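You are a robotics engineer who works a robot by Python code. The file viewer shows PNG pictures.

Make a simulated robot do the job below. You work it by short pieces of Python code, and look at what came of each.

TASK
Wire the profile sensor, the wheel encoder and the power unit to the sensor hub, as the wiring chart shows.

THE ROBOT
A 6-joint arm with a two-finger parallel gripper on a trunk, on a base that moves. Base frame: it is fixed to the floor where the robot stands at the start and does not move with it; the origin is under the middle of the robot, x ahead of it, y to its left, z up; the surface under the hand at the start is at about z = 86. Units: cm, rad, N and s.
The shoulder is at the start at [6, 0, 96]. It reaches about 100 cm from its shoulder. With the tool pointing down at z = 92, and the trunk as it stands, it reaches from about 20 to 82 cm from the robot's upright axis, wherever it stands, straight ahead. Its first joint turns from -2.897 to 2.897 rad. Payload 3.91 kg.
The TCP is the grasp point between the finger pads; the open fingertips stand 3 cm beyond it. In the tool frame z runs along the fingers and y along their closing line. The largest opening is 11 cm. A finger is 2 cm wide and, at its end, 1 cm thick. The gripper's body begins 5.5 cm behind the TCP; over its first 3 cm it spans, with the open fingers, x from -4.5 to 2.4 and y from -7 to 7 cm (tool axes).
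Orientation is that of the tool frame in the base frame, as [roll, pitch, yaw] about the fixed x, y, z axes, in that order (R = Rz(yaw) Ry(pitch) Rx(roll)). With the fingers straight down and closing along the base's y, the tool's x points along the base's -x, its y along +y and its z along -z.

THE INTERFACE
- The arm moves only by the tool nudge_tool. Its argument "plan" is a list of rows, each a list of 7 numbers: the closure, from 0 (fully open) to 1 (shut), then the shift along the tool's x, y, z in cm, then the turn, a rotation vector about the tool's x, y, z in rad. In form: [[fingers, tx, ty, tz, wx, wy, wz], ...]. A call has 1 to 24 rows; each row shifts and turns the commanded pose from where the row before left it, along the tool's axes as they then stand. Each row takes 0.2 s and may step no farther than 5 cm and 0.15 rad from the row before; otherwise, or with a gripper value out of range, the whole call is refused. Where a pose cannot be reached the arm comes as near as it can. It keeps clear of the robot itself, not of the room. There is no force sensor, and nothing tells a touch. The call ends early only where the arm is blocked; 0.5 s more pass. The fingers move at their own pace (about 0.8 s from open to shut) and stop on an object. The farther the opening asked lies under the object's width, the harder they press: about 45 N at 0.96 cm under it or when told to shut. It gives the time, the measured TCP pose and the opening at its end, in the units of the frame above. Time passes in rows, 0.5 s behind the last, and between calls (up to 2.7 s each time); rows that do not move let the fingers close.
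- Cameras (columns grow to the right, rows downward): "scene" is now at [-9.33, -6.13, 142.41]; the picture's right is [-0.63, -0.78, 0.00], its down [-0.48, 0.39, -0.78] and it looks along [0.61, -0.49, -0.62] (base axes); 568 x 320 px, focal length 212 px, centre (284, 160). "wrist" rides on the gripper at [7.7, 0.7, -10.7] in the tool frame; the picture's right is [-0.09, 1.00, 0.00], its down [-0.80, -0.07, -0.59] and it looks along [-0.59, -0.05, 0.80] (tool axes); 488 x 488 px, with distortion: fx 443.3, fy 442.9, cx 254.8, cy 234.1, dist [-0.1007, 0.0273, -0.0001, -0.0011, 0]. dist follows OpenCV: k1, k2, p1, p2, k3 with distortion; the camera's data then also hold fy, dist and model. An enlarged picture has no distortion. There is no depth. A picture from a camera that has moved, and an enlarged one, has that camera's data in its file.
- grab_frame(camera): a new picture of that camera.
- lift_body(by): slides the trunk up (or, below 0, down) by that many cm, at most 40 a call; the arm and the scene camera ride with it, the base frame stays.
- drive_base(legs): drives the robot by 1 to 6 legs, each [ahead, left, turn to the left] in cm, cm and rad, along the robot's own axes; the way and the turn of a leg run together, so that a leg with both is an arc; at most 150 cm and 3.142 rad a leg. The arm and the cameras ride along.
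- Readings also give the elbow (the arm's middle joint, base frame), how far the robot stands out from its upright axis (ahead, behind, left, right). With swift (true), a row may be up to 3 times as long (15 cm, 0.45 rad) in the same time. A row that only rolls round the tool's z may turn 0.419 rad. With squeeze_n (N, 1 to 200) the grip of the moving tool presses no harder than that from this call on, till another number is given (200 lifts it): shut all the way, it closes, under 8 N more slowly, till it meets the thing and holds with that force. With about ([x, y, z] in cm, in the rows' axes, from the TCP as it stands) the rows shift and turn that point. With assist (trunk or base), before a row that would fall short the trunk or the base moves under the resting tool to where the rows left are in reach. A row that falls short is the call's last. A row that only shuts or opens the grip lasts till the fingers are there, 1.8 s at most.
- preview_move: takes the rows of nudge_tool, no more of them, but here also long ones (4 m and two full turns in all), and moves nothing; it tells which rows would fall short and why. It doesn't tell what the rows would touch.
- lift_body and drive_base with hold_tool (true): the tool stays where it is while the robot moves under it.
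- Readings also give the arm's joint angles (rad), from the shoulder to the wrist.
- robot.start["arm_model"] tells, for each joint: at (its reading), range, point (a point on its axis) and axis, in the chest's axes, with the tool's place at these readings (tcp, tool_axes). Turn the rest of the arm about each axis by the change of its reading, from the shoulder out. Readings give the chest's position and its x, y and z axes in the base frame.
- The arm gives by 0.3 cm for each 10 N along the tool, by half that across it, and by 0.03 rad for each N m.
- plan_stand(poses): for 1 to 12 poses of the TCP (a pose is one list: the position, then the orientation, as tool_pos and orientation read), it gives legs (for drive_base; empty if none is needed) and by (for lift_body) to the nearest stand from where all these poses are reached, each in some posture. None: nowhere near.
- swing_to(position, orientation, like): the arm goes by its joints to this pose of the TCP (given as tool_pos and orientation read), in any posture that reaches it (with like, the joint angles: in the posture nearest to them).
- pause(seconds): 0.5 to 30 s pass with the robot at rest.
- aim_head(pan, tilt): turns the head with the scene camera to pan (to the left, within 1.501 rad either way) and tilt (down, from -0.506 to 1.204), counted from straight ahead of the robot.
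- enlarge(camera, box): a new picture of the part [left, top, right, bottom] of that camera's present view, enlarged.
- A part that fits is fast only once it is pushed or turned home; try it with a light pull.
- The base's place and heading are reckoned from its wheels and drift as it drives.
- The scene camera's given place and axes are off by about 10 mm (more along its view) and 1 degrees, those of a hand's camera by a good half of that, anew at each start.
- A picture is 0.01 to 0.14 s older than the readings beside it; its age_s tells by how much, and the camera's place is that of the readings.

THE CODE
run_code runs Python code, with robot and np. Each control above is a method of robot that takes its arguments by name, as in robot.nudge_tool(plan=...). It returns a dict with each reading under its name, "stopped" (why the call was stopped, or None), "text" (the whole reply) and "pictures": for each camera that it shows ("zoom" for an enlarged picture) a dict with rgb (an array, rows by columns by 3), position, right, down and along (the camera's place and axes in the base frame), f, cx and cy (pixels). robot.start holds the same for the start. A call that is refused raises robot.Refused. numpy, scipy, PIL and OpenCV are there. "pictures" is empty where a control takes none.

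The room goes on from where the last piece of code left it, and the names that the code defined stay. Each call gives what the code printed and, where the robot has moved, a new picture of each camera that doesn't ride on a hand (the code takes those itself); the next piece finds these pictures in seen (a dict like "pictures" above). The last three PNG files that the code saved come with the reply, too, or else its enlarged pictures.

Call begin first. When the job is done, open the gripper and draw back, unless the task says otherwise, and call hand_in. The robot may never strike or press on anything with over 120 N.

Request:
begin()

```text
The code runs in /workdir/runs/start0.
t: 0.0
tool_pos: [43.83, 0.21, 116.91]
orientation: [3.141, 0.0, -3.141]
grip_width: 11.02
joint angles: [-0.178, 0.138, 0.0, 1.344, 0.0, 1.66, 0.178]
elbow: [6.86, -0.11, 139.2]
trunk travel left (down, up): [-37.5, 16.5]
robot x, y, heading: [0.09, 0.01, -0.002]
stands out: [48.3, 28.0, 28.0, 28.0]
chest position: [0.09, -0.12, 95.95]
chest axes: [[1.0, 0.0, -0.0004], [0.0, 1.0, 0.0], [0.0004, 0.0, 1.0]]
head pan, tilt: [-0.679, 0.672]
at 0 s; pictures: scene
```

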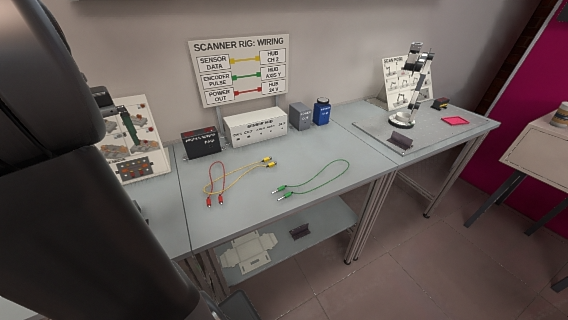

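```python
from PIL import Image
import json
print(robot.start.keys())
print(robot.start['arm_model'])
print({k:v for k,v in robot.start['pictures']['scene'].items() if k!='rgb'})
def save(p,name,scale=1):
    im=Image.fromarray(p['rgb'])
    if scale!=1: im=im.resize((int(im.width*scale),int(im.height*scale)),Image.LANCZOS)
    im.save(name)
r=robot.enlarge(camera='scene',box=[180,25,300,115]); save(r['pictures']['zoom'],'a.png')
print({k:v for k,v in r['pictures']['zoom'].items() if k!='rgb'}, r['pictures']['zoom']['rgb'].shape)
r=robot.enlarge(camera='scene',box=[170,85,340,175]); save(r['pictures']['zoom'],'b.png')
r=robot.enlarge(camera='scene',box=[190,140,360,220]); save(r['pictures']['zoom'],'c.png')
```

```text
dict_keys(['stopped', 'text', 't', 'tool_pos', 'orientation', 'grip_width', 'joint angles', 'elbow', 'trunk travel left (down, up)', 'robot x, y, heading', 'stands out', 'chest position', 'chest axes', 'head pan, tilt', 'pictures', 'arm_model'])
{'at': [-0.17733, 0.13718, 0.0, 1.34408, 0.0, 1.66016, 0.17715], 'range': [[-2.86234, 2.86234], [-1.46608, 2.05949], [0.0, 0.0], [0.03491, 2.6529], [-2.86234, 2.86234], [-2.00713, 2.00713], [-3.00197, 3.00197]], 'point': [[5.97, 0.0, -17.99], [5.96, 0.0, 0.01], [7.7, 0.31, 12.79], [6.86, 0.16, 43.29], [18.6, 2.26, 39.35], [43.75, 0.15, 41.55], [43.75, 0.15, 34.55]], 'axis': [[0.0004, 0.0, -1.0], [-0.1763, 0.9843, 0.0], [0.0, 0.0, 0.0], [-0.1763, 0.9843, 0.0], [0.9804, 0.1756, 0.0898], [-0.1763, 0.9843, 0.0], [0.0004, 0.0, -1.0]], 'slides': [False, False, False, False, False, False, False], 'tcp': [43.75, 0.15, 21.05], 'tool_axes': [[-1.0, -0.0001, -0.0004], [-0.0001, 1.0, 0.0], [0.0004, 0.0, -1.0]]}
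{'position': array([ -9.33,  -6.13, 142.41]), 'right': array([-6.275e-01, -7.786e-01,  3.000e-04]), 'down': array([-0.4848,  0.3904, -0.7827]), 'along': array([ 0.6093, -0.4912, -0.6225]), 'f': 212.3, 'cx': 284.0, 'cy': 160.0, 'age_s': 0.044}
{'position': array([ -9.33,  -6.13, 142.41]), 'right': array([-6.275e-01, -7.786e-01,  3.000e-04]), 'down': array([-0.4848,  0.3904, -0.7827]), 'along': array([ 0.6093, -0.4912, -0.6225]), 'f': 754.7, 'cx': 440.4, 'cy': 480.0, 'age_s': 0.044} (320, 568, 3)
at 0 s; pictures: a.png, b.png, c.png
```

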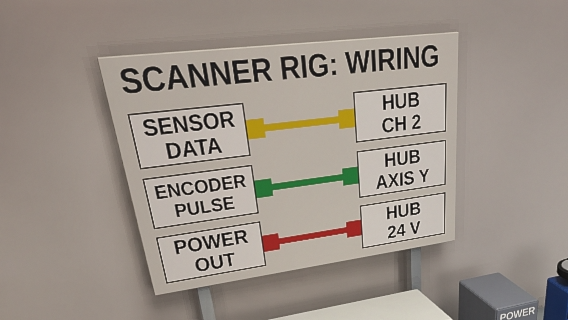

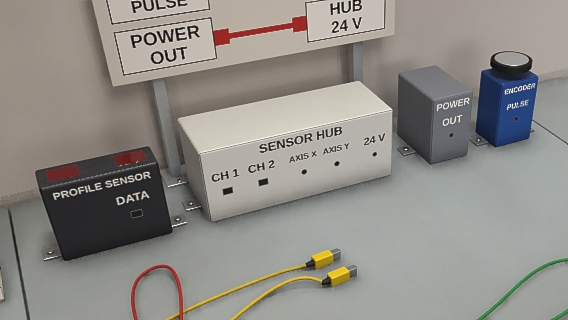

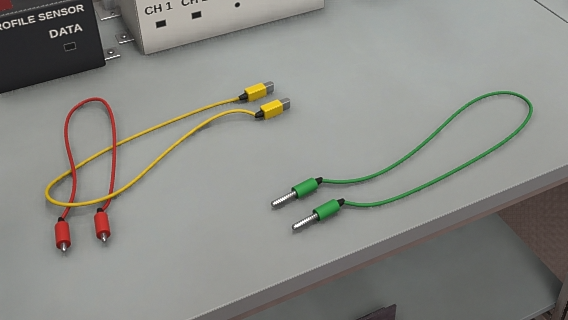

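```python
import cv2
from scipy.spatial.transform import Rotation as Rot
np.set_printoptions(precision=2,suppress=True,linewidth=150)
def ray(p,u,v):
    if 'dist' in p and p['dist'] is not None:
        K=np.array([[p['f'],0,p['cx']],[0,p.get('fy',p['f']),p['cy']],[0,0,1.]])
        x,y=cv2.undistortPoints(np.array([[[u,v]]],float),K,np.array(p['dist'],float))[0,0]
    else:
        x=(u-p['cx'])/p['f'];y=(v-p['cy'])/p.get('fy',p['f'])
    d=np.array(p['along'])+x*np.array(p['right'])+y*np.array(p['down'])
    return np.array(p['position'],float),d/np.linalg.norm(d)
def onz(p,u,v,z):
    o,d=ray(p,u,v); return o+d*(z-o[2])/d[2]
s0=robot.start['pictures']['scene']
for n,(u,v) in dict(red1=(209,203),red2=(221,200),y1=(267,160),y2=(272,164),g1=(281,188),g2=(287,194),hubBL=(233,149),hubBR=(287,135),sensBL=(189,161),sensBR=(221,153),powBL=(300,132),powBR=(310,130),encBL=(319,126),encBR=(329,124),tabfrontL=(192,249),tabfrontR=(398,165),back=(172,146),back2=(362,99)).items():
    print(n,onz(s0,u,v,86))
r=robot.grab_frame(camera='wrist'); w=r['pictures']['wrist']; save(w,'a.png'); print({k:v for k,v in w.items() if k!='rgb'})
print(r['text'])
```

```text
red1 [ 43.59 -16.03  86.  ]
red2 [ 42.25 -19.8   86.  ]
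y1 [ 50.43 -44.99  86.  ]
y2 [ 46.94 -45.06  86.  ]
g1 [ 33.75 -39.45  86.  ]
g2 [ 30.1 -39.3  86. ]
hubBL [ 66.77 -37.57  86.  ]
hubBR [ 60.61 -64.44  86.  ]
sensBL [ 70.63 -18.83  86.  ]
sensBR [ 67.38 -31.94  86.  ]
powBL [ 58.67 -71.46  86.  ]
powBR [ 56.9  -76.85  86.  ]
encBL [ 56.88 -83.53  86.  ]
encBR [ 55.   -89.35  86.  ]
tabfrontL [30.9  -5.54 86.  ]
tabfrontR [ 13.64 -85.37  86.  ]
back [ 86.72 -16.62  86.  ]
back2 [  64.19 -132.35   86.  ]
{'position': array([ 36.11,   0.84, 127.8 ]), 'right': array([0.09, 1.  , 0.  ]), 'down': array([ 0.8 , -0.07,  0.59]), 'along': array([ 0.59, -0.05, -0.8 ]), 'f': 443.3, 'cx': 254.8, 'cy': 234.1, 'fy': 442.9, 'dist': array([-0.1 ,  0.03, -0.  , -0.  ,  0.  ]), 'model': 'radial', 'age_s': 0.027}
taken
at 0 s; pictures: a.png
```

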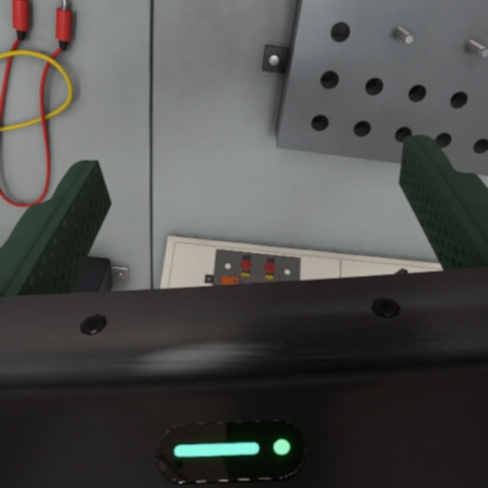

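```python
r=robot.aim_head(pan=-1.4,tilt=1.0); print(r['text']); p1=robot.grab_frame(camera='scene')['pictures']['scene']; save(p1,'a.png',2)
print({k:v for k,v in p1.items() if k!='rgb'})
r=robot.aim_head(pan=0.6,tilt=0.7); p2=robot.grab_frame(camera='scene')['pictures']['scene']; save(p2,'b.png',2)
print({k:v for k,v in p2.items() if k!='rgb'})
r=robot.aim_head(pan=-0.679,tilt=0.672)
```

```text
t: 1.5
tool_pos: [43.83, 0.21, 116.91]
orientation: [3.141, 0.0, -3.141]
grip_width: 11.02
joint angles: [-0.178, 0.138, 0.0, 1.344, 0.0, 1.66, 0.176]
elbow: [6.86, -0.11, 139.2]
trunk travel left (down, up): [-37.5, 16.5]
robot x, y, heading: [0.09, 0.01, -0.002]
stands out: [48.3, 28.0, 28.0, 28.0]
chest position: [0.08, -0.12, 95.95]
chest axes: [[1.0, 0.0, -0.0003], [0.0, 1.0, 0.0], [0.0003, 0.0, 1.0]]
head pan, tilt: [-1.4, 1.0]
{'position': array([-15.63,  -7.66, 139.5 ]), 'right': array([-0.99, -0.17,  0.  ]), 'down': array([-0.14,  0.83, -0.54]), 'along': array([ 0.09, -0.53, -0.84]), 'f': 212.3, 'cx': 284.0, 'cy': 160.0, 'age_s': 0.028}
{'position': array([ -8.99,   5.47, 142.14]), 'right': array([ 0.56, -0.83, -0.  ]), 'down': array([-0.53, -0.36, -0.77]), 'along': array([ 0.63,  0.43, -0.64]), 'f': 212.3, 'cx': 284.0, 'cy': 160.0, 'age_s': 0.032}
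at 6 s; pictures: scene, a.png, b.png
```

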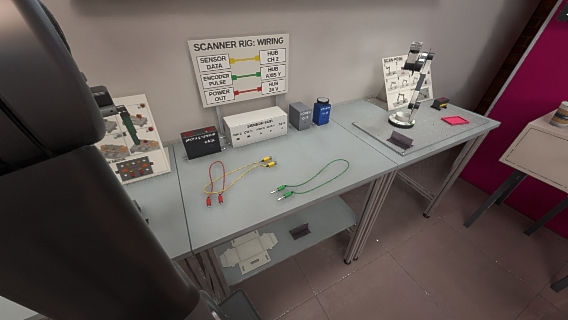

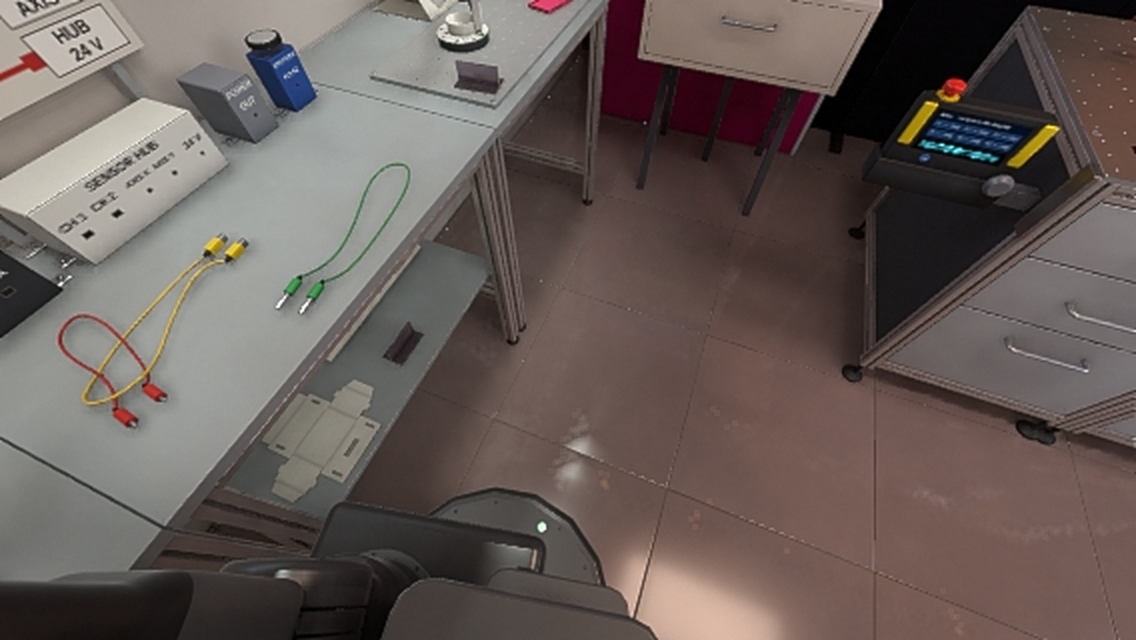

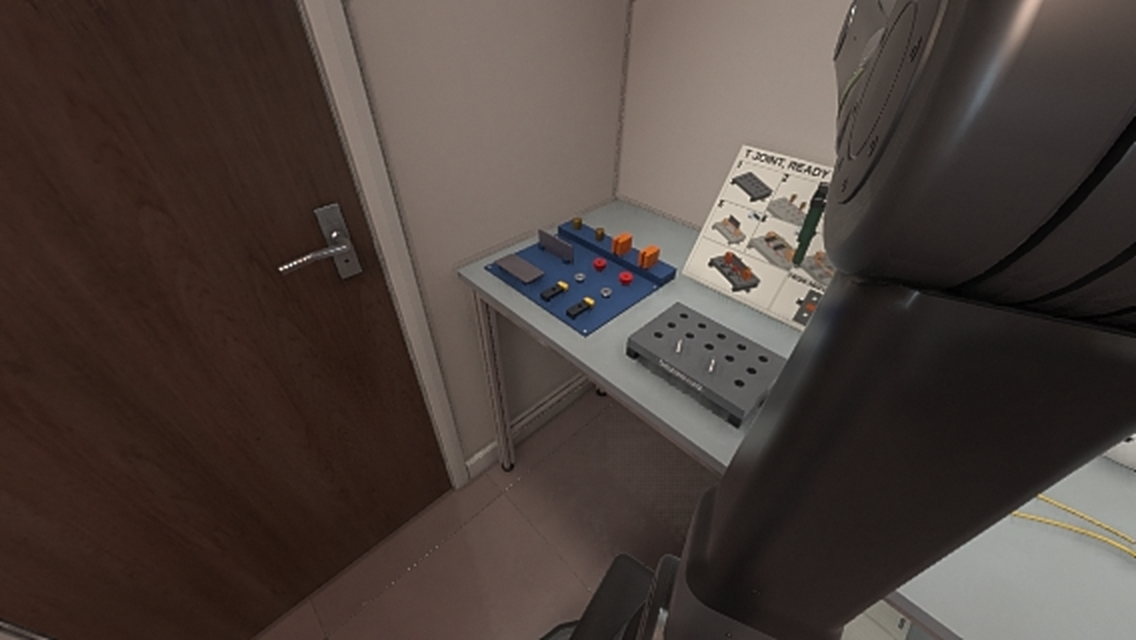

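```python
r=robot.drive_base(legs=[[-5.5,-22,0],[0,0,0.65]]); print(r['text'])
r=robot.aim_head(pan=-0.95,tilt=0.65)
```

```text
t: 9.1
tool_pos: [28.91, 5.17, 116.92]
orientation: [3.141, 0.0, -2.472]
grip_width: 11.02
joint angles: [-0.178, 0.136, 0.0, 1.344, 0.0, 1.66, 0.178]
elbow: [-0.26, -17.36, 139.43]
trunk travel left (down, up): [-37.5, 16.5]
robot x, y, heading: [-5.14, -22.2, 0.671]
stands out: [48.3, 28.0, 28.0, 28.0]
chest position: [-5.34, -22.0, 95.93]
chest axes: [[0.784, 0.6208, -0.0004], [-0.6208, 0.784, 0.0], [0.0003, 0.0003, 1.0]]
head pan, tilt: [-0.679, 0.672]
at 10 s; pictures: scene
```

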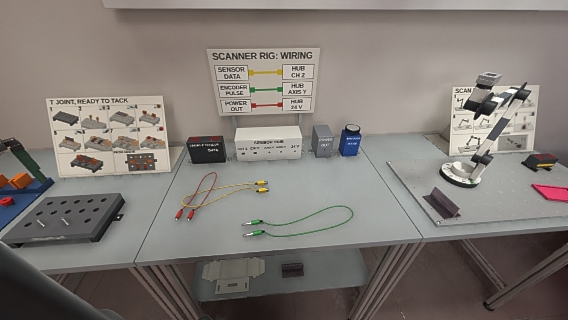

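```python
ST={'r':r,'g':0.0}
def upd(r): ST['r']=r; return r
def pose(r=None):
    r=r or ST['r']; return np.array(r['tool_pos'],float), Rot.from_euler('xyz',r['orientation']).as_matrix()
def Rz(a): return Rot.from_rotvec([0,0,a]).as_matrix()
def Rtool(head,tilt=0.0,roll=0.0):
    # head: direction of tool -x in plan; tilt: fingers lean towards head
    R0=np.diag([-1.,1,-1])
    return Rz(head)@Rot.from_rotvec([roll,0,0]).as_matrix()@Rot.from_rotvec([0,-tilt,0]).as_matrix()@R0
def rows_to(p0,R0,p1,R1,g,step=4.0,astep=0.13):
    rv=Rot.from_matrix(R0.T@R1).as_rotvec(); d=np.array(p1,float)-p0
    n=int(max(1,np.ceil(np.linalg.norm(d)/step),np.ceil(np.linalg.norm(rv)/astep)))
    rows=[];R=R0.copy()
    for i in range(n):
        rows.append([float(g)]+list(map(float,R.T@d/n))+list(map(float,rv/n)))
        R=R@Rot.from_rotvec(rv/n).as_matrix()
    return rows
def run(rows,**k):
    for i in range(0,len(rows),24):
        r=upd(robot.nudge_tool(plan=rows[i:i+24],**k))
        if r['stopped']: print('STOPPED',r['stopped']); break
    return r
def goto(p,R=None,g=None,step=4.0,astep=0.13,fix=0,verbose=True):
    if g is not None: ST['g']=g
    p0,R0=pose()
    if R is None: R=R0
    r=run(rows_to(p0,R0,p,R,ST['g'],step,astep))
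    for i in range(fix):
        if r['stopped']: break
        p0,R0=pose()
        if np.linalg.norm(p0-p)<0.03 and np.linalg.norm(Rot.from_matrix(R0.T@R).as_rotvec())<0.003: break
        r=run(rows_to(p0,R0,p,R,ST['g'],step,astep))
    p0,R0=pose()
    if verbose: print('at',p0,'err',p0-p,'aerr',np.round(Rot.from_matrix(R0@R.T).as_rotvec()*1000),'w',r['grip_width'],'q',r['joint angles'])
    return r
def grip(g,**k):
    ST['g']=g
    r=run([[float(g),0,0,0,0,0,0]],**k); print('width',r['grip_width']); return r
def snap(cam='wrist'):
    r=robot.grab_frame(camera=cam); p=r['pictures'][cam]; p['tp'],p['tR']=pose(); return p
def zoom(cam,box):
    r=robot.enlarge(camera=cam,box=[int(b) for b in box]); p=r['pictures']['zoom']; p['tp'],p['tR']=pose(); return p
print(Rtool(0,0.3))
print(r.keys()); print(repr(r['tool_pos']),repr(r['orientation']))
s1=seen['scene']; print({k:v for k,v in s1.items() if k!='rgb'})
z1=zoom('scene',[180,120,275,174]);save(z1,'a.png',2)
z2=zoom('scene',[270,115,365,169]);save(z2,'b.png',2)
z3=zoom('scene',[160,165,290,240]);save(z3,'c.png',2)
print(repr(z1['position']),z1['right'].tolist())
```

```text
[[-0.96  0.    0.3 ]
 [ 0.    1.    0.  ]
 [-0.3   0.   -0.96]]
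dict_keys(['stopped', 'text', 't', 'tool_pos', 'orientation', 'grip_width', 'joint angles', 'elbow', 'trunk travel left (down, up)', 'robot x, y, heading', 'stands out', 'chest position', 'chest axes', 'head pan, tilt', 'pictures'])
[28.94, 5.13, 116.92] [3.14, 0.0, -2.473]
{'position': array([ -9.28, -35.34, 142.64]), 'right': array([-0.28, -0.96,  0.  ]), 'down': array([-0.58,  0.17, -0.8 ]), 'along': array([ 0.77, -0.22, -0.6 ]), 'f': 212.3, 'cx': 284.0, 'cy': 160.0, 'age_s': 0.028}
array([ -9.28, -35.34, 142.64]) [-0.275, -0.9614, 0.0003]
at 10 s; pictures: a.png, b.png, c.png
```

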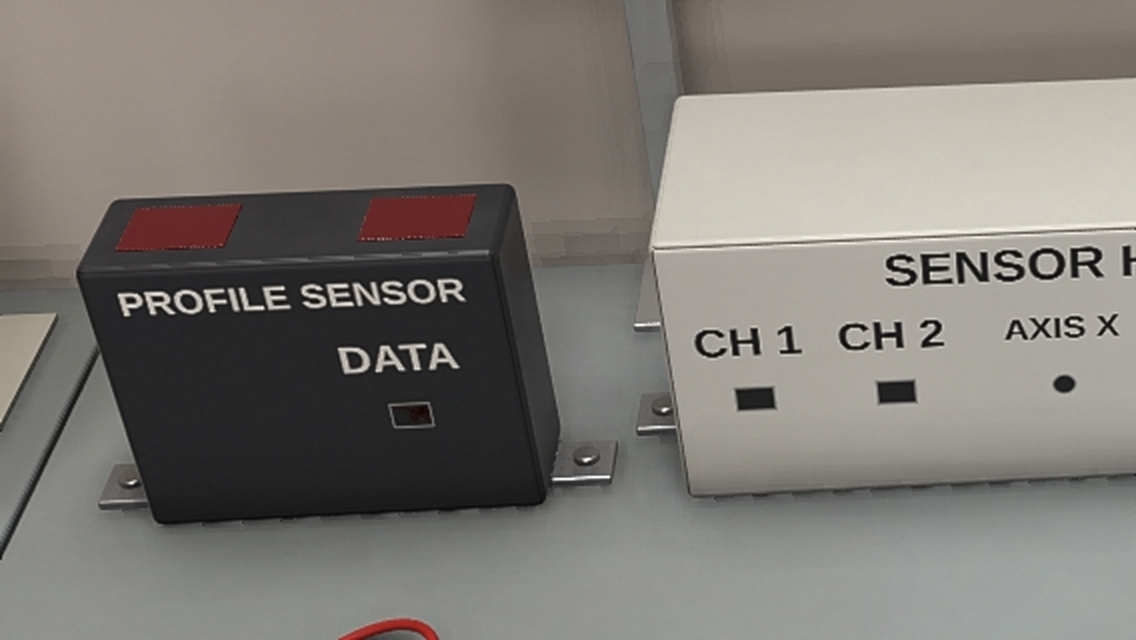

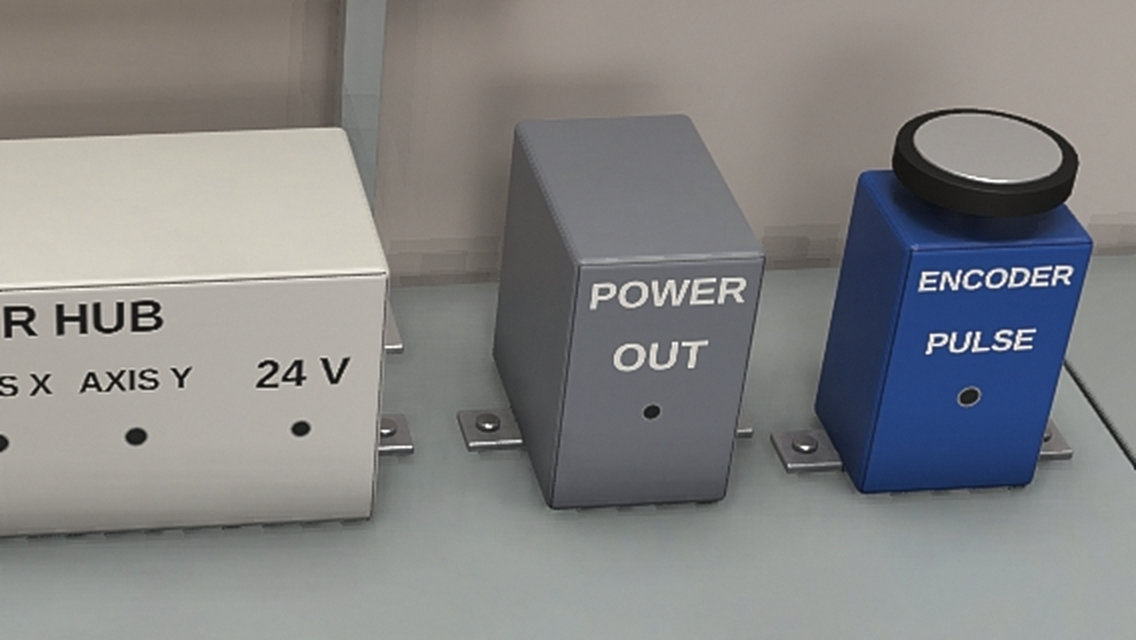

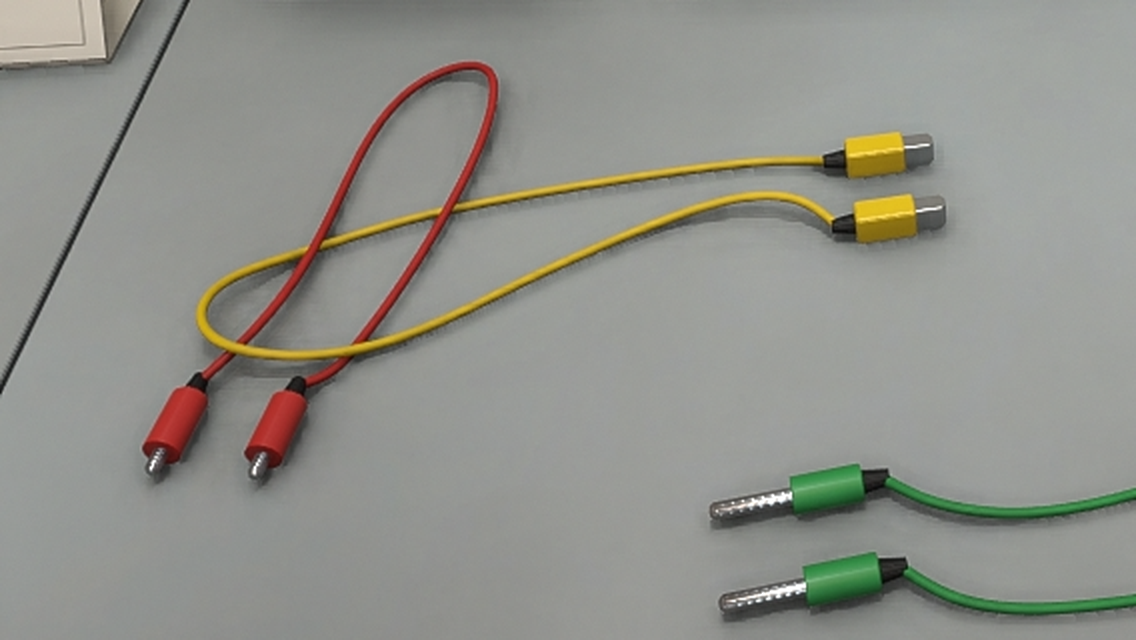

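```python
TH=-0.213
def T(a,b,z): return Rz(TH)@np.array([a,b,z],float)
def Ti(p): return Rz(-TH)@np.array(p,float)
def zp(z,u,v,zz,s=2): return onz(z,(u+.5)/s-.5,(v+.5)/s-.5,zz)
for n,z,u,v,zz in [('sBL',z1,155,523,86),('sBR',z1,545,503,86),('hBL',z1,690,497,86),('hBR',z2,372,520,86),('pBL',z2,553,510,86),('pBR',z2,725,500,86),('eBL',z2,862,492,86),('eBR',z2,1030,485,86),('y1',z3,875,155,86.7),('y2',z3,886,218,86.7),('r1',z3,176,423,86.8),('r2',z3,277,427,86.8),('g1',z3,826,488,86.8),('g2',z3,842,577,86.8)]:
    print(n,Ti(zp(z,u,v,zz)))
print(Ti(pose()[0]))
goto(T(48,-28,112),Rtool(TH,0.2),fix=1)
w=snap(); save(w,'a.png',2)
```

```text
sBL [72.68 -1.94 86.  ]
sBR [ 72.96 -15.9   86.  ]
hBL [ 72.98 -21.18  86.  ]
hBR [ 73.4 -49.   86. ]
pBL [ 73.58 -55.9   86.  ]
pBR [ 73.79 -62.53  86.  ]
eBL [ 73.96 -67.87  86.  ]
eBR [ 73.98 -74.42  86.  ]
y1 [ 58.11 -31.62  86.7 ]
y2 [ 54.14 -32.17  86.7 ]
r1 [44.89 -5.34 86.8 ]
r2 [44.45 -9.24 86.8 ]
g1 [ 40.3 -30.2  86.8]
g2 [ 36.5  -30.92  86.8 ]
[ 27.2   11.13 116.92]
at [ 40.85 -37.71 111.78] err [-0.15 -0.2  -0.22] aerr [ 9.  4. -1.] w 11.02 q [0.969, 0.25, 0.0, 1.368, 0.023, 1.33, -0.087]
at 14 s; pictures: scene, a.png
```

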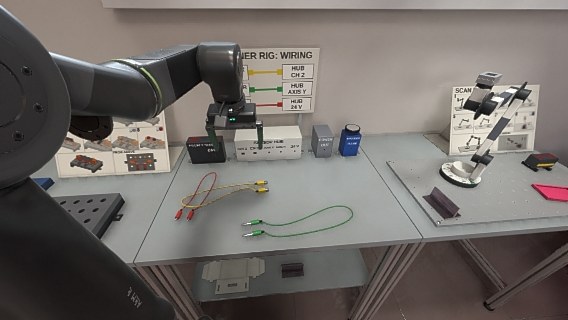

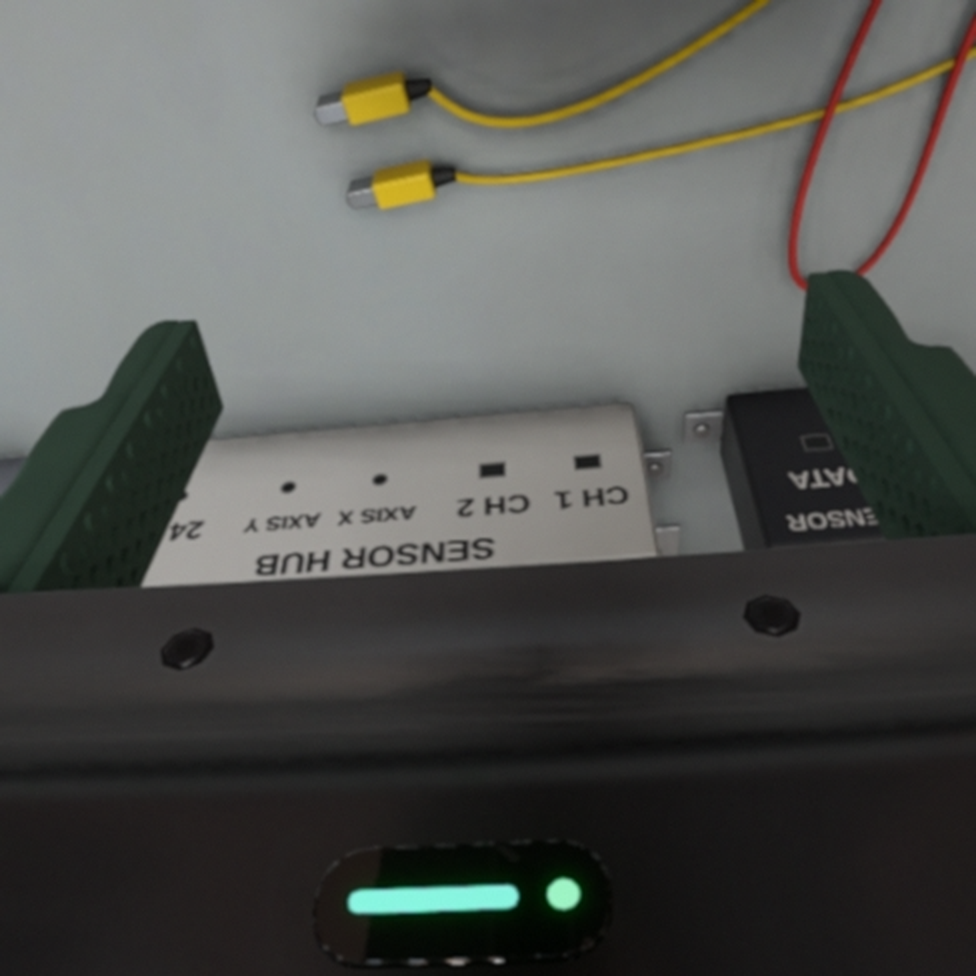

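```python
CAL=[w]
views=[(54,-34,104,0,0.2,0),(58,-30,99,0,0.2,0),(60,-35,97,0,0.0,0),(56,-30,98,0,0.5,0),(56,-27,101,-0.5,0.3,0),(60,-22,100,-0.9,0.3,0),(56,-40,101,0.5,0.3,0),(60,-44,100,0.9,0.3,0),(54,-34,102,0,0.3,0.3),(54,-34,102,0,0.3,-0.3),(57,-21,99,0,0.3,0),(60,-14,98,0,0.3,0)]
for a,b,z,h,t,ro in views:
    r=goto(T(a,b,z),Rtool(TH+h,t,ro))
    if r['stopped']: break
    CAL.append(snap())
def sheet(ims,name,cols=4,scale=1.0):
    ims=[np.array(i) for i in ims]
    h=max(i.shape[0] for i in ims);w_=max(i.shape[1] for i in ims)
    rows=(len(ims)+cols-1)//cols
    S=np.zeros((rows*h,cols*w_,3),np.uint8)
    for k,i in enumerate(ims): S[(k//cols)*h:(k//cols)*h+i.shape[0],(k%cols)*w_:(k%cols)*w_+i.shape[1]]=i
    im=Image.fromarray(S)
    if scale!=1: im=im.resize((int(im.width*scale),int(im.height*scale)),Image.LANCZOS)
    im.save(name)
sheet([c['rgb'][:310] for c in CAL[1:]],'a.png',3)
for c in CAL:
    print(c['tR'].T@(c['position']-c['tp']), np.round(c['tR'].T@c['along'],4).tolist(), np.round(c['tR'].T@c['right'],4).tolist())
```

```text
at [ 45.73 -44.55 104.17] err [0.14 0.1  0.17] aerr [-1. -1. -2.] w 11.02 q [1.073, 0.461, 0.0, 1.314, 0.038, 1.169, -0.204]
at [ 50.18 -41.62  99.  ] err [-0.17 -0.04  0.  ] aerr [-2. -1. -2.] w 11.02 q [0.986, 0.564, 0.0, 1.316, 0.019, 1.059, -0.112]
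at [ 51.22 -46.88  97.13] err [-0.03  0.01  0.13] aerr [-4.  2.  9.] w 11.02 q [1.056, 0.733, 0.0, 1.082, -0.003, 1.326, -0.182]
at [ 48.65 -41.24  97.87] err [ 0.26 -0.08 -0.13] aerr [ 4. -3. -1.] w 11.02 q [1.007, 0.456, 0.0, 1.571, 0.11, 0.62, -0.197]
at [ 48.84 -38.22 101.05] err [-0.19  0.01  0.05] aerr [-6. -3. -5.] w 11.02 q [0.871, 0.463, 0.0, 1.461, -0.187, 0.958, 0.604]
at [ 54.04 -34.2   99.95] err [ 0.05 -0.01 -0.05] aerr [6. 2. 2.] w 11.02 q [0.747, 0.59, 0.0, 1.318, -0.283, 1.094, 1.145]
at [ 46.29 -50.91 101.02] err [0.01 0.02 0.02] aerr [1. 5. 5.] w 11.02 q [1.241, 0.579, 0.0, 1.203, 0.244, 1.173, -0.937]
at [ 49.4  -55.7  100.01] err [ 0.06 -0.01  0.01] aerr [ 1. -6. -2.] w 11.02 q [1.304, 0.752, 0.0, 0.934, 0.3, 1.379, -1.367]
at [ 45.58 -44.69 101.93] err [-0.01 -0.04 -0.07] aerr [ 0.  0. -0.] w 11.02 q [1.21, 0.492, 0.0, 1.309, 0.403, 1.166, -0.412]
at [ 45.62 -44.64 102.02] err [0.03 0.01 0.02] aerr [-4.  4. -0.] w 11.02 q [0.965, 0.428, 0.0, 1.538, -0.349, 0.873, 0.056]
at [ 51.34 -32.43  99.17] err [0.07 0.14 0.17] aerr [3. 2. 1.] w 11.02 q [0.801, 0.485, 0.0, 1.457, -0.03, 0.902, 0.094]
at [ 55.65 -26.46  98.07] err [-0.03 -0.09  0.07] aerr [ 2. -3.  1.] w 11.02 q [0.674, 0.559, 0.0, 1.393, -0.079, 0.892, 0.248]
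[  7.67   0.76 -10.87] [-0.5927, -0.0539, 0.8037] [-0.0894, 0.996, 0.001]
[  7.75   0.61 -10.72] [-0.5912, -0.0528, 0.8048] [-0.0876, 0.9961, 0.0009]
[  7.68   0.73 -10.78] [-0.5931, -0.0528, 0.8034] [-0.0869, 0.9962, 0.0012]
[  7.62   0.69 -10.88] [-0.5911, -0.053, 0.8049] [-0.0897, 0.9959, -0.0003]
[  7.82   0.59 -10.69] [-0.5923, -0.0519, 0.804] [-0.0893, 0.996, -0.0016]
[  7.61   0.75 -10.7 ] [-0.592, -0.0521, 0.8042] [-0.087, 0.9962, 0.0006]
[  7.78   0.8  -10.65] [-0.5926, -0.0532, 0.8038] [-0.0891, 0.996, 0.0004]
[  7.66   0.65 -10.8 ] [-0.5933, -0.053, 0.8033] [-0.0873, 0.9961, 0.0013]
[  7.72   0.76 -10.86] [-0.5927, -0.0514, 0.8039] [-0.0883, 0.9961, -0.0015]
[  7.69   0.78 -10.58] [-0.5936, -0.0542, 0.8029] [-0.0882, 0.9961, 0.0019]
[  7.72   0.7  -10.69] [-0.5917, -0.054, 0.8043] [-0.0903, 0.996, 0.0003]
[  7.74   0.69 -10.74] [-0.5928, -0.0541, 0.8036] [-0.0883, 0.9961, 0.0019]
[  7.78   0.73 -10.49] [-0.5926, -0.0534, 0.8038] [-0.0887, 0.9961, 0.0007]
at 32 s; pictures: scene, a.png
```

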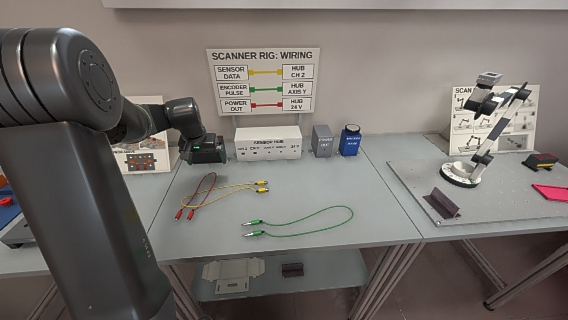

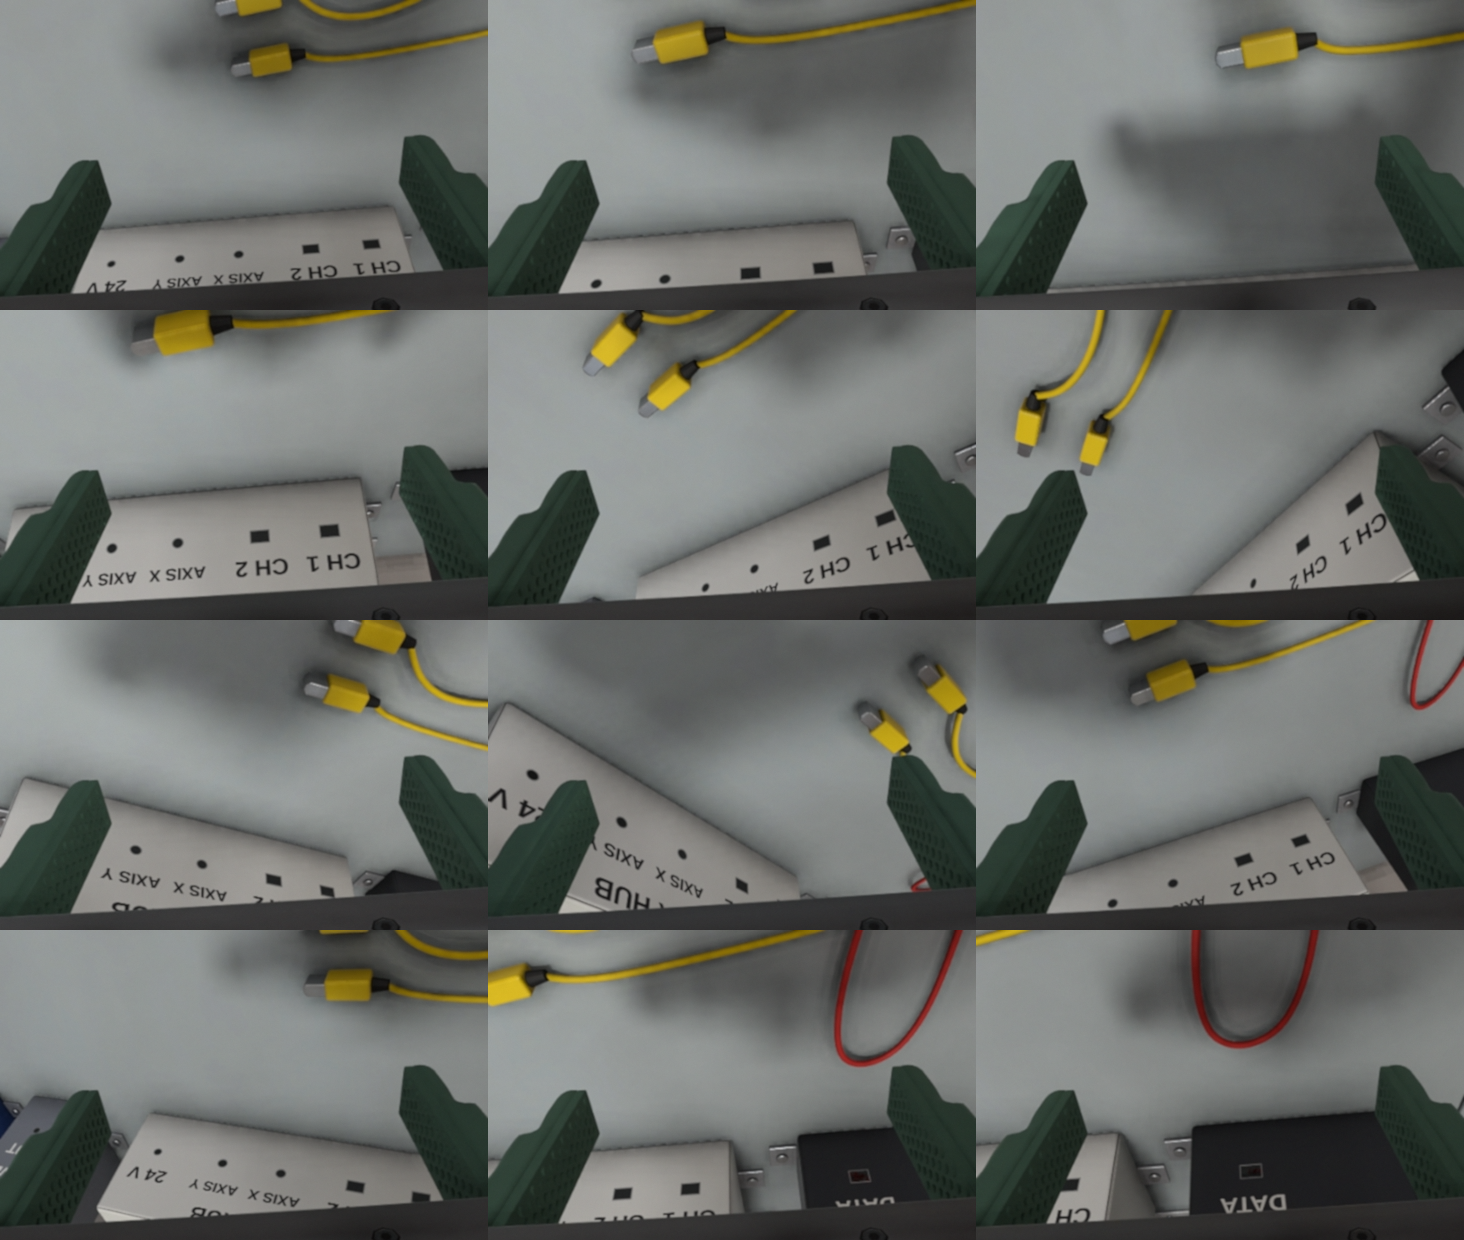

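```python
from scipy.optimize import least_squares
def camR(p): 
    M=np.array([p['right'],p['down'],p['along']],float).T
    U,S,Vt=np.linalg.svd(M); return U@Vt
def proj_raw(p,C,R,X):
    X=np.atleast_2d(X); Y=(X-C)@R; x=Y[:,0]/Y[:,2]; y=Y[:,1]/Y[:,2]
    if p.get('dist') is not None:
        k1,k2,p1,p2,k3=p['dist']; r2=x*x+y*y; f=1+k1*r2+k2*r2*r2+k3*r2**3
        x,y=x*f+2*p1*x*y+p2*(r2+2*x*x), y*f+p1*(r2+2*y*y)+2*p2*x*y
    return np.stack([p['f']*x+p['cx'],p.get('fy',p['f'])*y+p['cy']],1)
def blob(p,u,v,rad=14,dark=True):
    g=p['rgb'].astype(float).mean(2); u0,v0=int(round(u)),int(round(v))
    x0,y0=max(u0-rad,0),max(v0-rad,0)
    P=g[y0:v0+rad+1,x0:u0+rad+1]
    bg=np.median(P); c=P[max(v0-y0-2,0):v0-y0+3,max(u0-x0-2,0):u0-x0+3].min()
    m=(P<(bg+c)/2).astype(np.uint8); n,lab=cv2.connectedComponents(m)
    best=None
    for k in range(1,n):
        ys,xs=np.nonzero(lab==k); d=np.hypot(xs.mean()+x0-u,ys.mean()+y0-v)
        if best is None or d<best[0]: best=(d,k)
    mm=cv2.dilate((lab==best[1]).astype(np.uint8),np.ones((3,3),np.uint8),iterations=1)
    W=np.clip((bg-P)/(bg-c),0,1); W=np.clip((W-0.2)/0.6,0,1)*mm
    ys,xs=np.mgrid[:P.shape[0],:P.shape[1]]
    return np.array([(W*xs).sum()/W.sum()+x0,(W*ys).sum()/W.sum()+y0])
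man={0:dict(c1=(293,230),c2=(246,235),ax=(190,239),ay=(144,243)),
1:dict(c1=(371,244),c2=(310,248),ax=(238,254),ay=(180,259),v=(111,264)),
2:dict(c1=(335,267),c2=(262,273),ax=(176,279),ay=(108,283)),
4:dict(c1=(329,220),c2=(259,226),ax=(177,233),ay=(112,238)),
5:dict(c2=(333,232),ax=(266,258),ay=(217,277)),
6:dict(c1=(378,193),c2=(326,234),ax=(277,272)),
7:dict(c2=(273,260),ax=(202,244),ay=(136,230)),
8:dict(c2=(253,265),ax=(194,234),ay=(133,202),v=(44,155)),
9:dict(c1=(324,220),c2=(267,240),ax=(197,263),ay=(136,283)),
10:dict(c2=(355,256),ax=(281,243),ay=(222,233),v=(157,221)),
11:dict(c1=(202,259),c2=(134,263))}
OBS=[(i,n,blob(CAL[i],*uv)) for i,d in man.items() for n,uv in d.items()]
names=['c1','c2','ax','ay','v']
Cn=np.mean([c['tR'].T@(c['position']-c['tp']) for c in CAL],0)
Rn=Rot.from_matrix([c['tR'].T@camR(c) for c in CAL]).mean().as_matrix()
print(Cn,Rn.tolist())
def fit(mode):
    def cam(c,x):
        if mode=='cam': C,R=np.array(c['position']),camR(c)
        else: C,R=c['tp']+c['tR']@Cn,c['tR']@Rn
        return C+R@x[:3],R@Rot.from_rotvec(x[3:6]).as_matrix()
    def res(x):
        out=[]
        for i,n,uv in OBS:
            C,R=cam(CAL[i],x); k=names.index(n)
            out+=list(proj_raw(CAL[i],C,R,x[6+3*k:9+3*k])[0]-uv)
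        return np.r_[out,x[:3]/0.5*0.5,x[3:6]/0.01*0.5]
    x0=np.r_[np.zeros(6),np.concatenate([T(73,b,90) for b in (-24,-29,-35,-40,-46)])]
    s=least_squares(res,x0); 
    print(mode,'rms',np.sqrt(np.mean(s.fun[:-6]**2)),np.round(s.x[:6],4).tolist())
    print(np.array([Ti(q) for q in s.x[6:].reshape(-1,3)]))
    print('sd',np.round(np.sqrt(np.diag(np.linalg.inv(s.jac.T@s.jac)))[:9]*np.sqrt(np.mean(s.fun[:-6]**2)),4).tolist())
    return s
s=fit('tool'); s=fit('cam')
for (i,n,uv),e in zip(OBS,s.fun[:-6].reshape(-1,2)): print(i,n,uv,e)
```

```text
[  7.71   0.71 -10.73] [[-0.0884744581578421, -0.8007637782050872, -0.5924100284164597], [0.996078299874734, -0.07080408831805501, -0.05305470380756977], [0.0005392331000009798, -0.5947807601059094, 0.8038877761450915]]
tool rms 0.5730336400492012 [0.0152, 0.2735, -0.9113, -0.007, 0.0073, -0.0084]
[[ 72.17 -25.4   90.55]
 [ 72.31 -30.4   90.52]
 [ 72.42 -36.41  90.54]
 [ 72.55 -41.42  90.54]
 [ 72.69 -47.41  90.57]]
sd [0.0697, 0.0804, 0.0654, 0.0017, 0.002, 0.0019, 0.0507, 0.0333, 0.0671]
cam rms 0.611814769629447 [0.0278, 0.4854, -0.7327, -0.0038, 0.0091, -0.001]
[[ 72.32 -25.39  90.6 ]
 [ 72.33 -30.36  90.65]
 [ 72.42 -36.32  90.64]
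 [ 72.5  -41.29  90.63]
 [ 72.48 -47.23  90.7 ]]
sd [0.0735, 0.0852, 0.0695, 0.0018, 0.0021, 0.0021, 0.0539, 0.0354, 0.0712]
0 c1 [293.27 230.55] [-0.35 -0.27]
0 c2 [245.77 234.6 ] [-0.17 -0.24]
0 ax [189.51 239.33] [-0.06 -0.2 ]
0 ay [143.71 243.23] [-0.   -0.17]
1 c1 [370.9  243.78] [ 0.01 -0.47]
1 c2 [310.41 248.58] [ 0.4 -0.5]
1 ax [238.26 254.02] [ 0.48 -0.46]
1 ay [179.31 258.49] [ 0.55 -0.47]
1 v [110.84 263.53] [ 0.1  -0.46]
2 c1 [334.89 267.49] [-0.25 -0.46]
2 c2 [262.01 272.83] [ 0.21 -0.31]
2 ax [176.45 278.8 ] [ 0.24 -0.3 ]
2 ay [107.82 283.43] [ 0.27 -0.29]
4 c1 [329.08 220.42] [0.36 0.73]
4 c2 [259.36 226.02] [0.54 1.15]
4 ax [177.34 232.61] [0.29 1.26]
4 ay [111.45 237.92] [0.03 1.39]
5 c2 [333.3  232.44] [-0.87 -0.59]
5 ax [265.9 258.4] [-0.86 -0.62]
5 ay [217.04 277.17] [-1.   -0.58]
6 c1 [378.06 193.51] [ 0.32 -0.22]
6 c2 [326.51 234.11] [-0.29  0.07]
6 ax [276.81 272.9 ] [-0.42  0.07]
7 c2 [273.28 259.57] [ 0.45 -0.83]
7 ax [201.5  243.95] [ 0.83 -0.92]
7 ay [135.39 229.54] [ 1.1  -1.04]
8 c2 [253.45 265.25] [-1.4  -0.47]
8 ax [193.87 233.86] [-1.27 -0.46]
8 ay [133.17 201.89] [-0.97 -0.44]
8 v [ 44.15 154.64] [ 0.01 -0.24]
9 c1 [324.11 220.36] [0.06 0.69]
9 c2 [267.29 239.39] [0.31 0.76]
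9 ax [196.52 262.89] [0.02 0.93]
9 ay [136.16 282.96] [-0.27  1.04]
10 c2 [354.99 256.32] [0.76 0.77]
10 ax [280.36 243.13] [0.72 0.78]
10 ay [222.12 232.85] [0.66 0.79]
10 v [157.39 221.42] [-0.1   0.78]
11 c1 [202.02 258.42] [-0.18 -0.21]
11 c2 [134.16 263.34] [-0.22  0.06]
at 32 s; pictures: none, as the robot has not moved
```

```python
XC=np.array([0.02,0.38,-0.82,-0.0054,0.0082,-0.0047])
def wcam(p):
    # averaged, corrected wrist camera pose
    C1,R1=np.array(p['position']),camR(p); C2,R2=p['tp']+p['tR']@Cn,p['tR']@Rn
    C=(C1+C2)/2; R=Rot.from_matrix([R1,R2]).mean().as_matrix()
    return C+R@XC[:3],R@Rot.from_rotvec(XC[3:6]).as_matrix()
def wproj(p,X): return proj_raw(p,*wcam(p),X)
def zoom_at(X,half=45,w=None):
    w=w or snap(); u,v=wproj(w,X)[0]
    u=np.clip(u,half,488-half);v=np.clip(v,half,488-half)
    return zoom('wrist',[u-half,v-half,u+half,v+half])
def rot180(p): return p['rgb'][::-1,::-1]
goto(T(63,-12,93),Rtool(TH,0.75)); w=snap(); CAL.append(w)
za=zoom_at(T(72,-12,90.6),41,w)
goto(T(63,-30.4,93),Rtool(TH,0.75)); w2=snap(); CAL.append(w2)
zb=zoom_at(T(72.3,-30.4,90.6),41,w2)
print(za['rgb'].shape,{k:v for k,v in za.items() if k!='rgb'})
sheet([rot180(w),rot180(w2),rot180(za),rot180(zb)],'a.png',2,1.3)
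```

```text
at [ 58.78 -25.05  93.22] err [-0.26 -0.    0.22] aerr [ 4. 37.  0.] w 11.02 q [0.686, 0.616, 0.0, 1.754, -1.094, 0.148, 1.236]
at [ 55.02 -43.06  92.99] err [-0.13 -0.03 -0.01] aerr [ 1. -5. -0.] w 11.02 q [1.018, 0.618, 0.0, 1.534, 0.38, 0.255, -0.468]
(488, 488, 3) {'position': array([ 46.41, -21.7 ,  96.27]), 'right': array([0.28, 0.96, 0.05]), 'down': array([ 0.2 , -0.11,  0.97]), 'along': array([ 0.94, -0.26, -0.22]), 'f': 2627.4, 'cx': 207.0, 'cy': 381.6, 'age_s': 0.029, 'tp': array([ 58.78, -25.05,  93.22]), 'tR': array([[-0.74,  0.21,  0.64],
       [ 0.16,  0.98, -0.14],
       [-0.65, -0.  , -0.76]])}
at 35 s; pictures: scene, a.png
```

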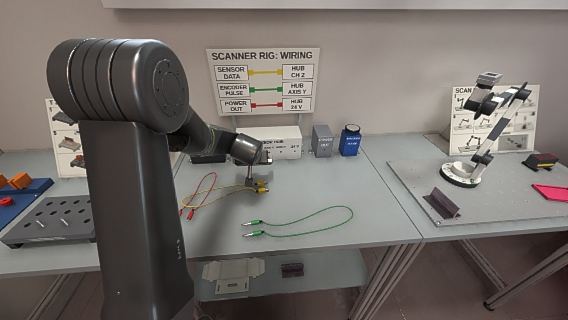

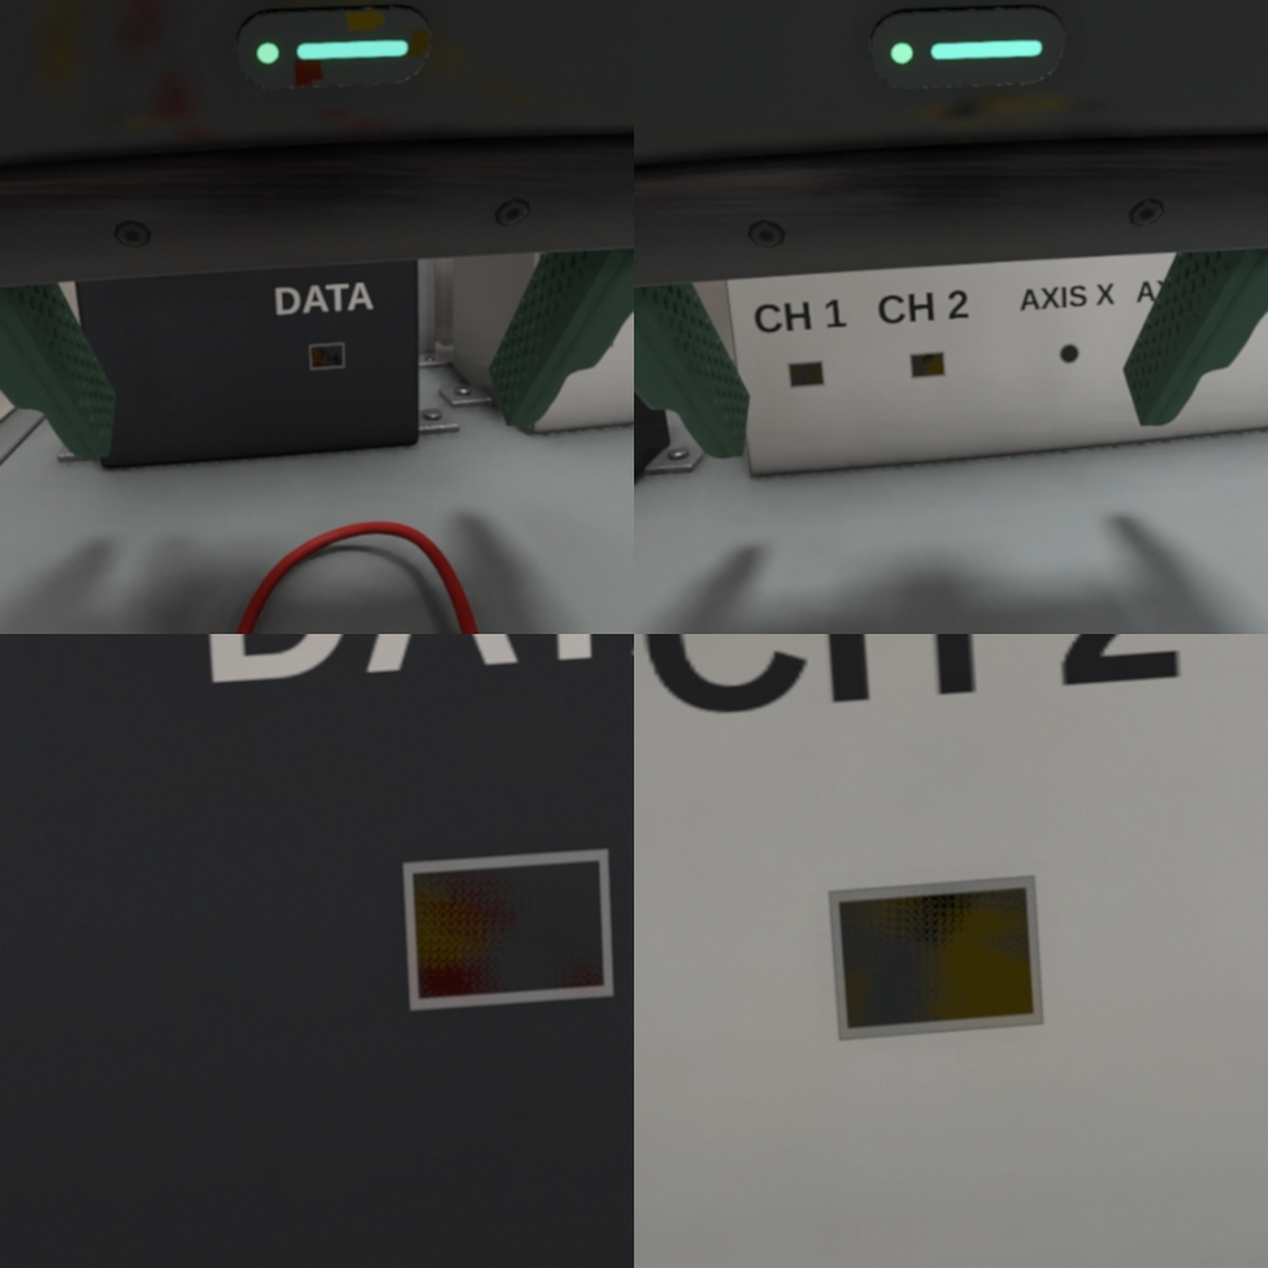

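```python
goto(T(60,-32,99),Rtool(TH,0.3))
goto(T(53,-32.5,95),Rtool(TH,0.1)); wa=snap()
za=zoom_at(T(57.6,-32.5,86.7),60,wa); zb=zoom_at(T(53.6,-33,86.7),60,wa)
goto(T(56,-40,96),Rtool(TH+1.5,0.45)); wb=snap()
zc=zoom_at(T(57.6,-33.5,86.7),45,wb); zd=zoom_at(T(53.6,-34,86.7),45,wb)
sheet([rot180(wa),rot180(za),rot180(zb),rot180(wb),rot180(zc),rot180(zd)],'a.png',3,1.0)
```

```text
at [ 51.95 -44.05  99.18] err [ 0.07 -0.09  0.18] aerr [ 3. -3.  3.] w 11.02 q [1.025, 0.583, 0.0, 1.293, 0.052, 0.967, -0.168]
at [ 44.85 -43.08  94.98] err [-0.08 -0.11 -0.02] aerr [-4.  6. -6.] w 11.02 q [1.04, 0.562, 0.0, 1.44, 0.01, 1.044, -0.157]
at [ 46.36 -50.9   95.89] err [ 0.08  0.03 -0.11] aerr [ 2. -1.  5.] w 11.02 q [1.314, 0.784, 0.0, 1.014, 0.422, 1.518, -1.997]
at 40 s; pictures: scene, a.png
```

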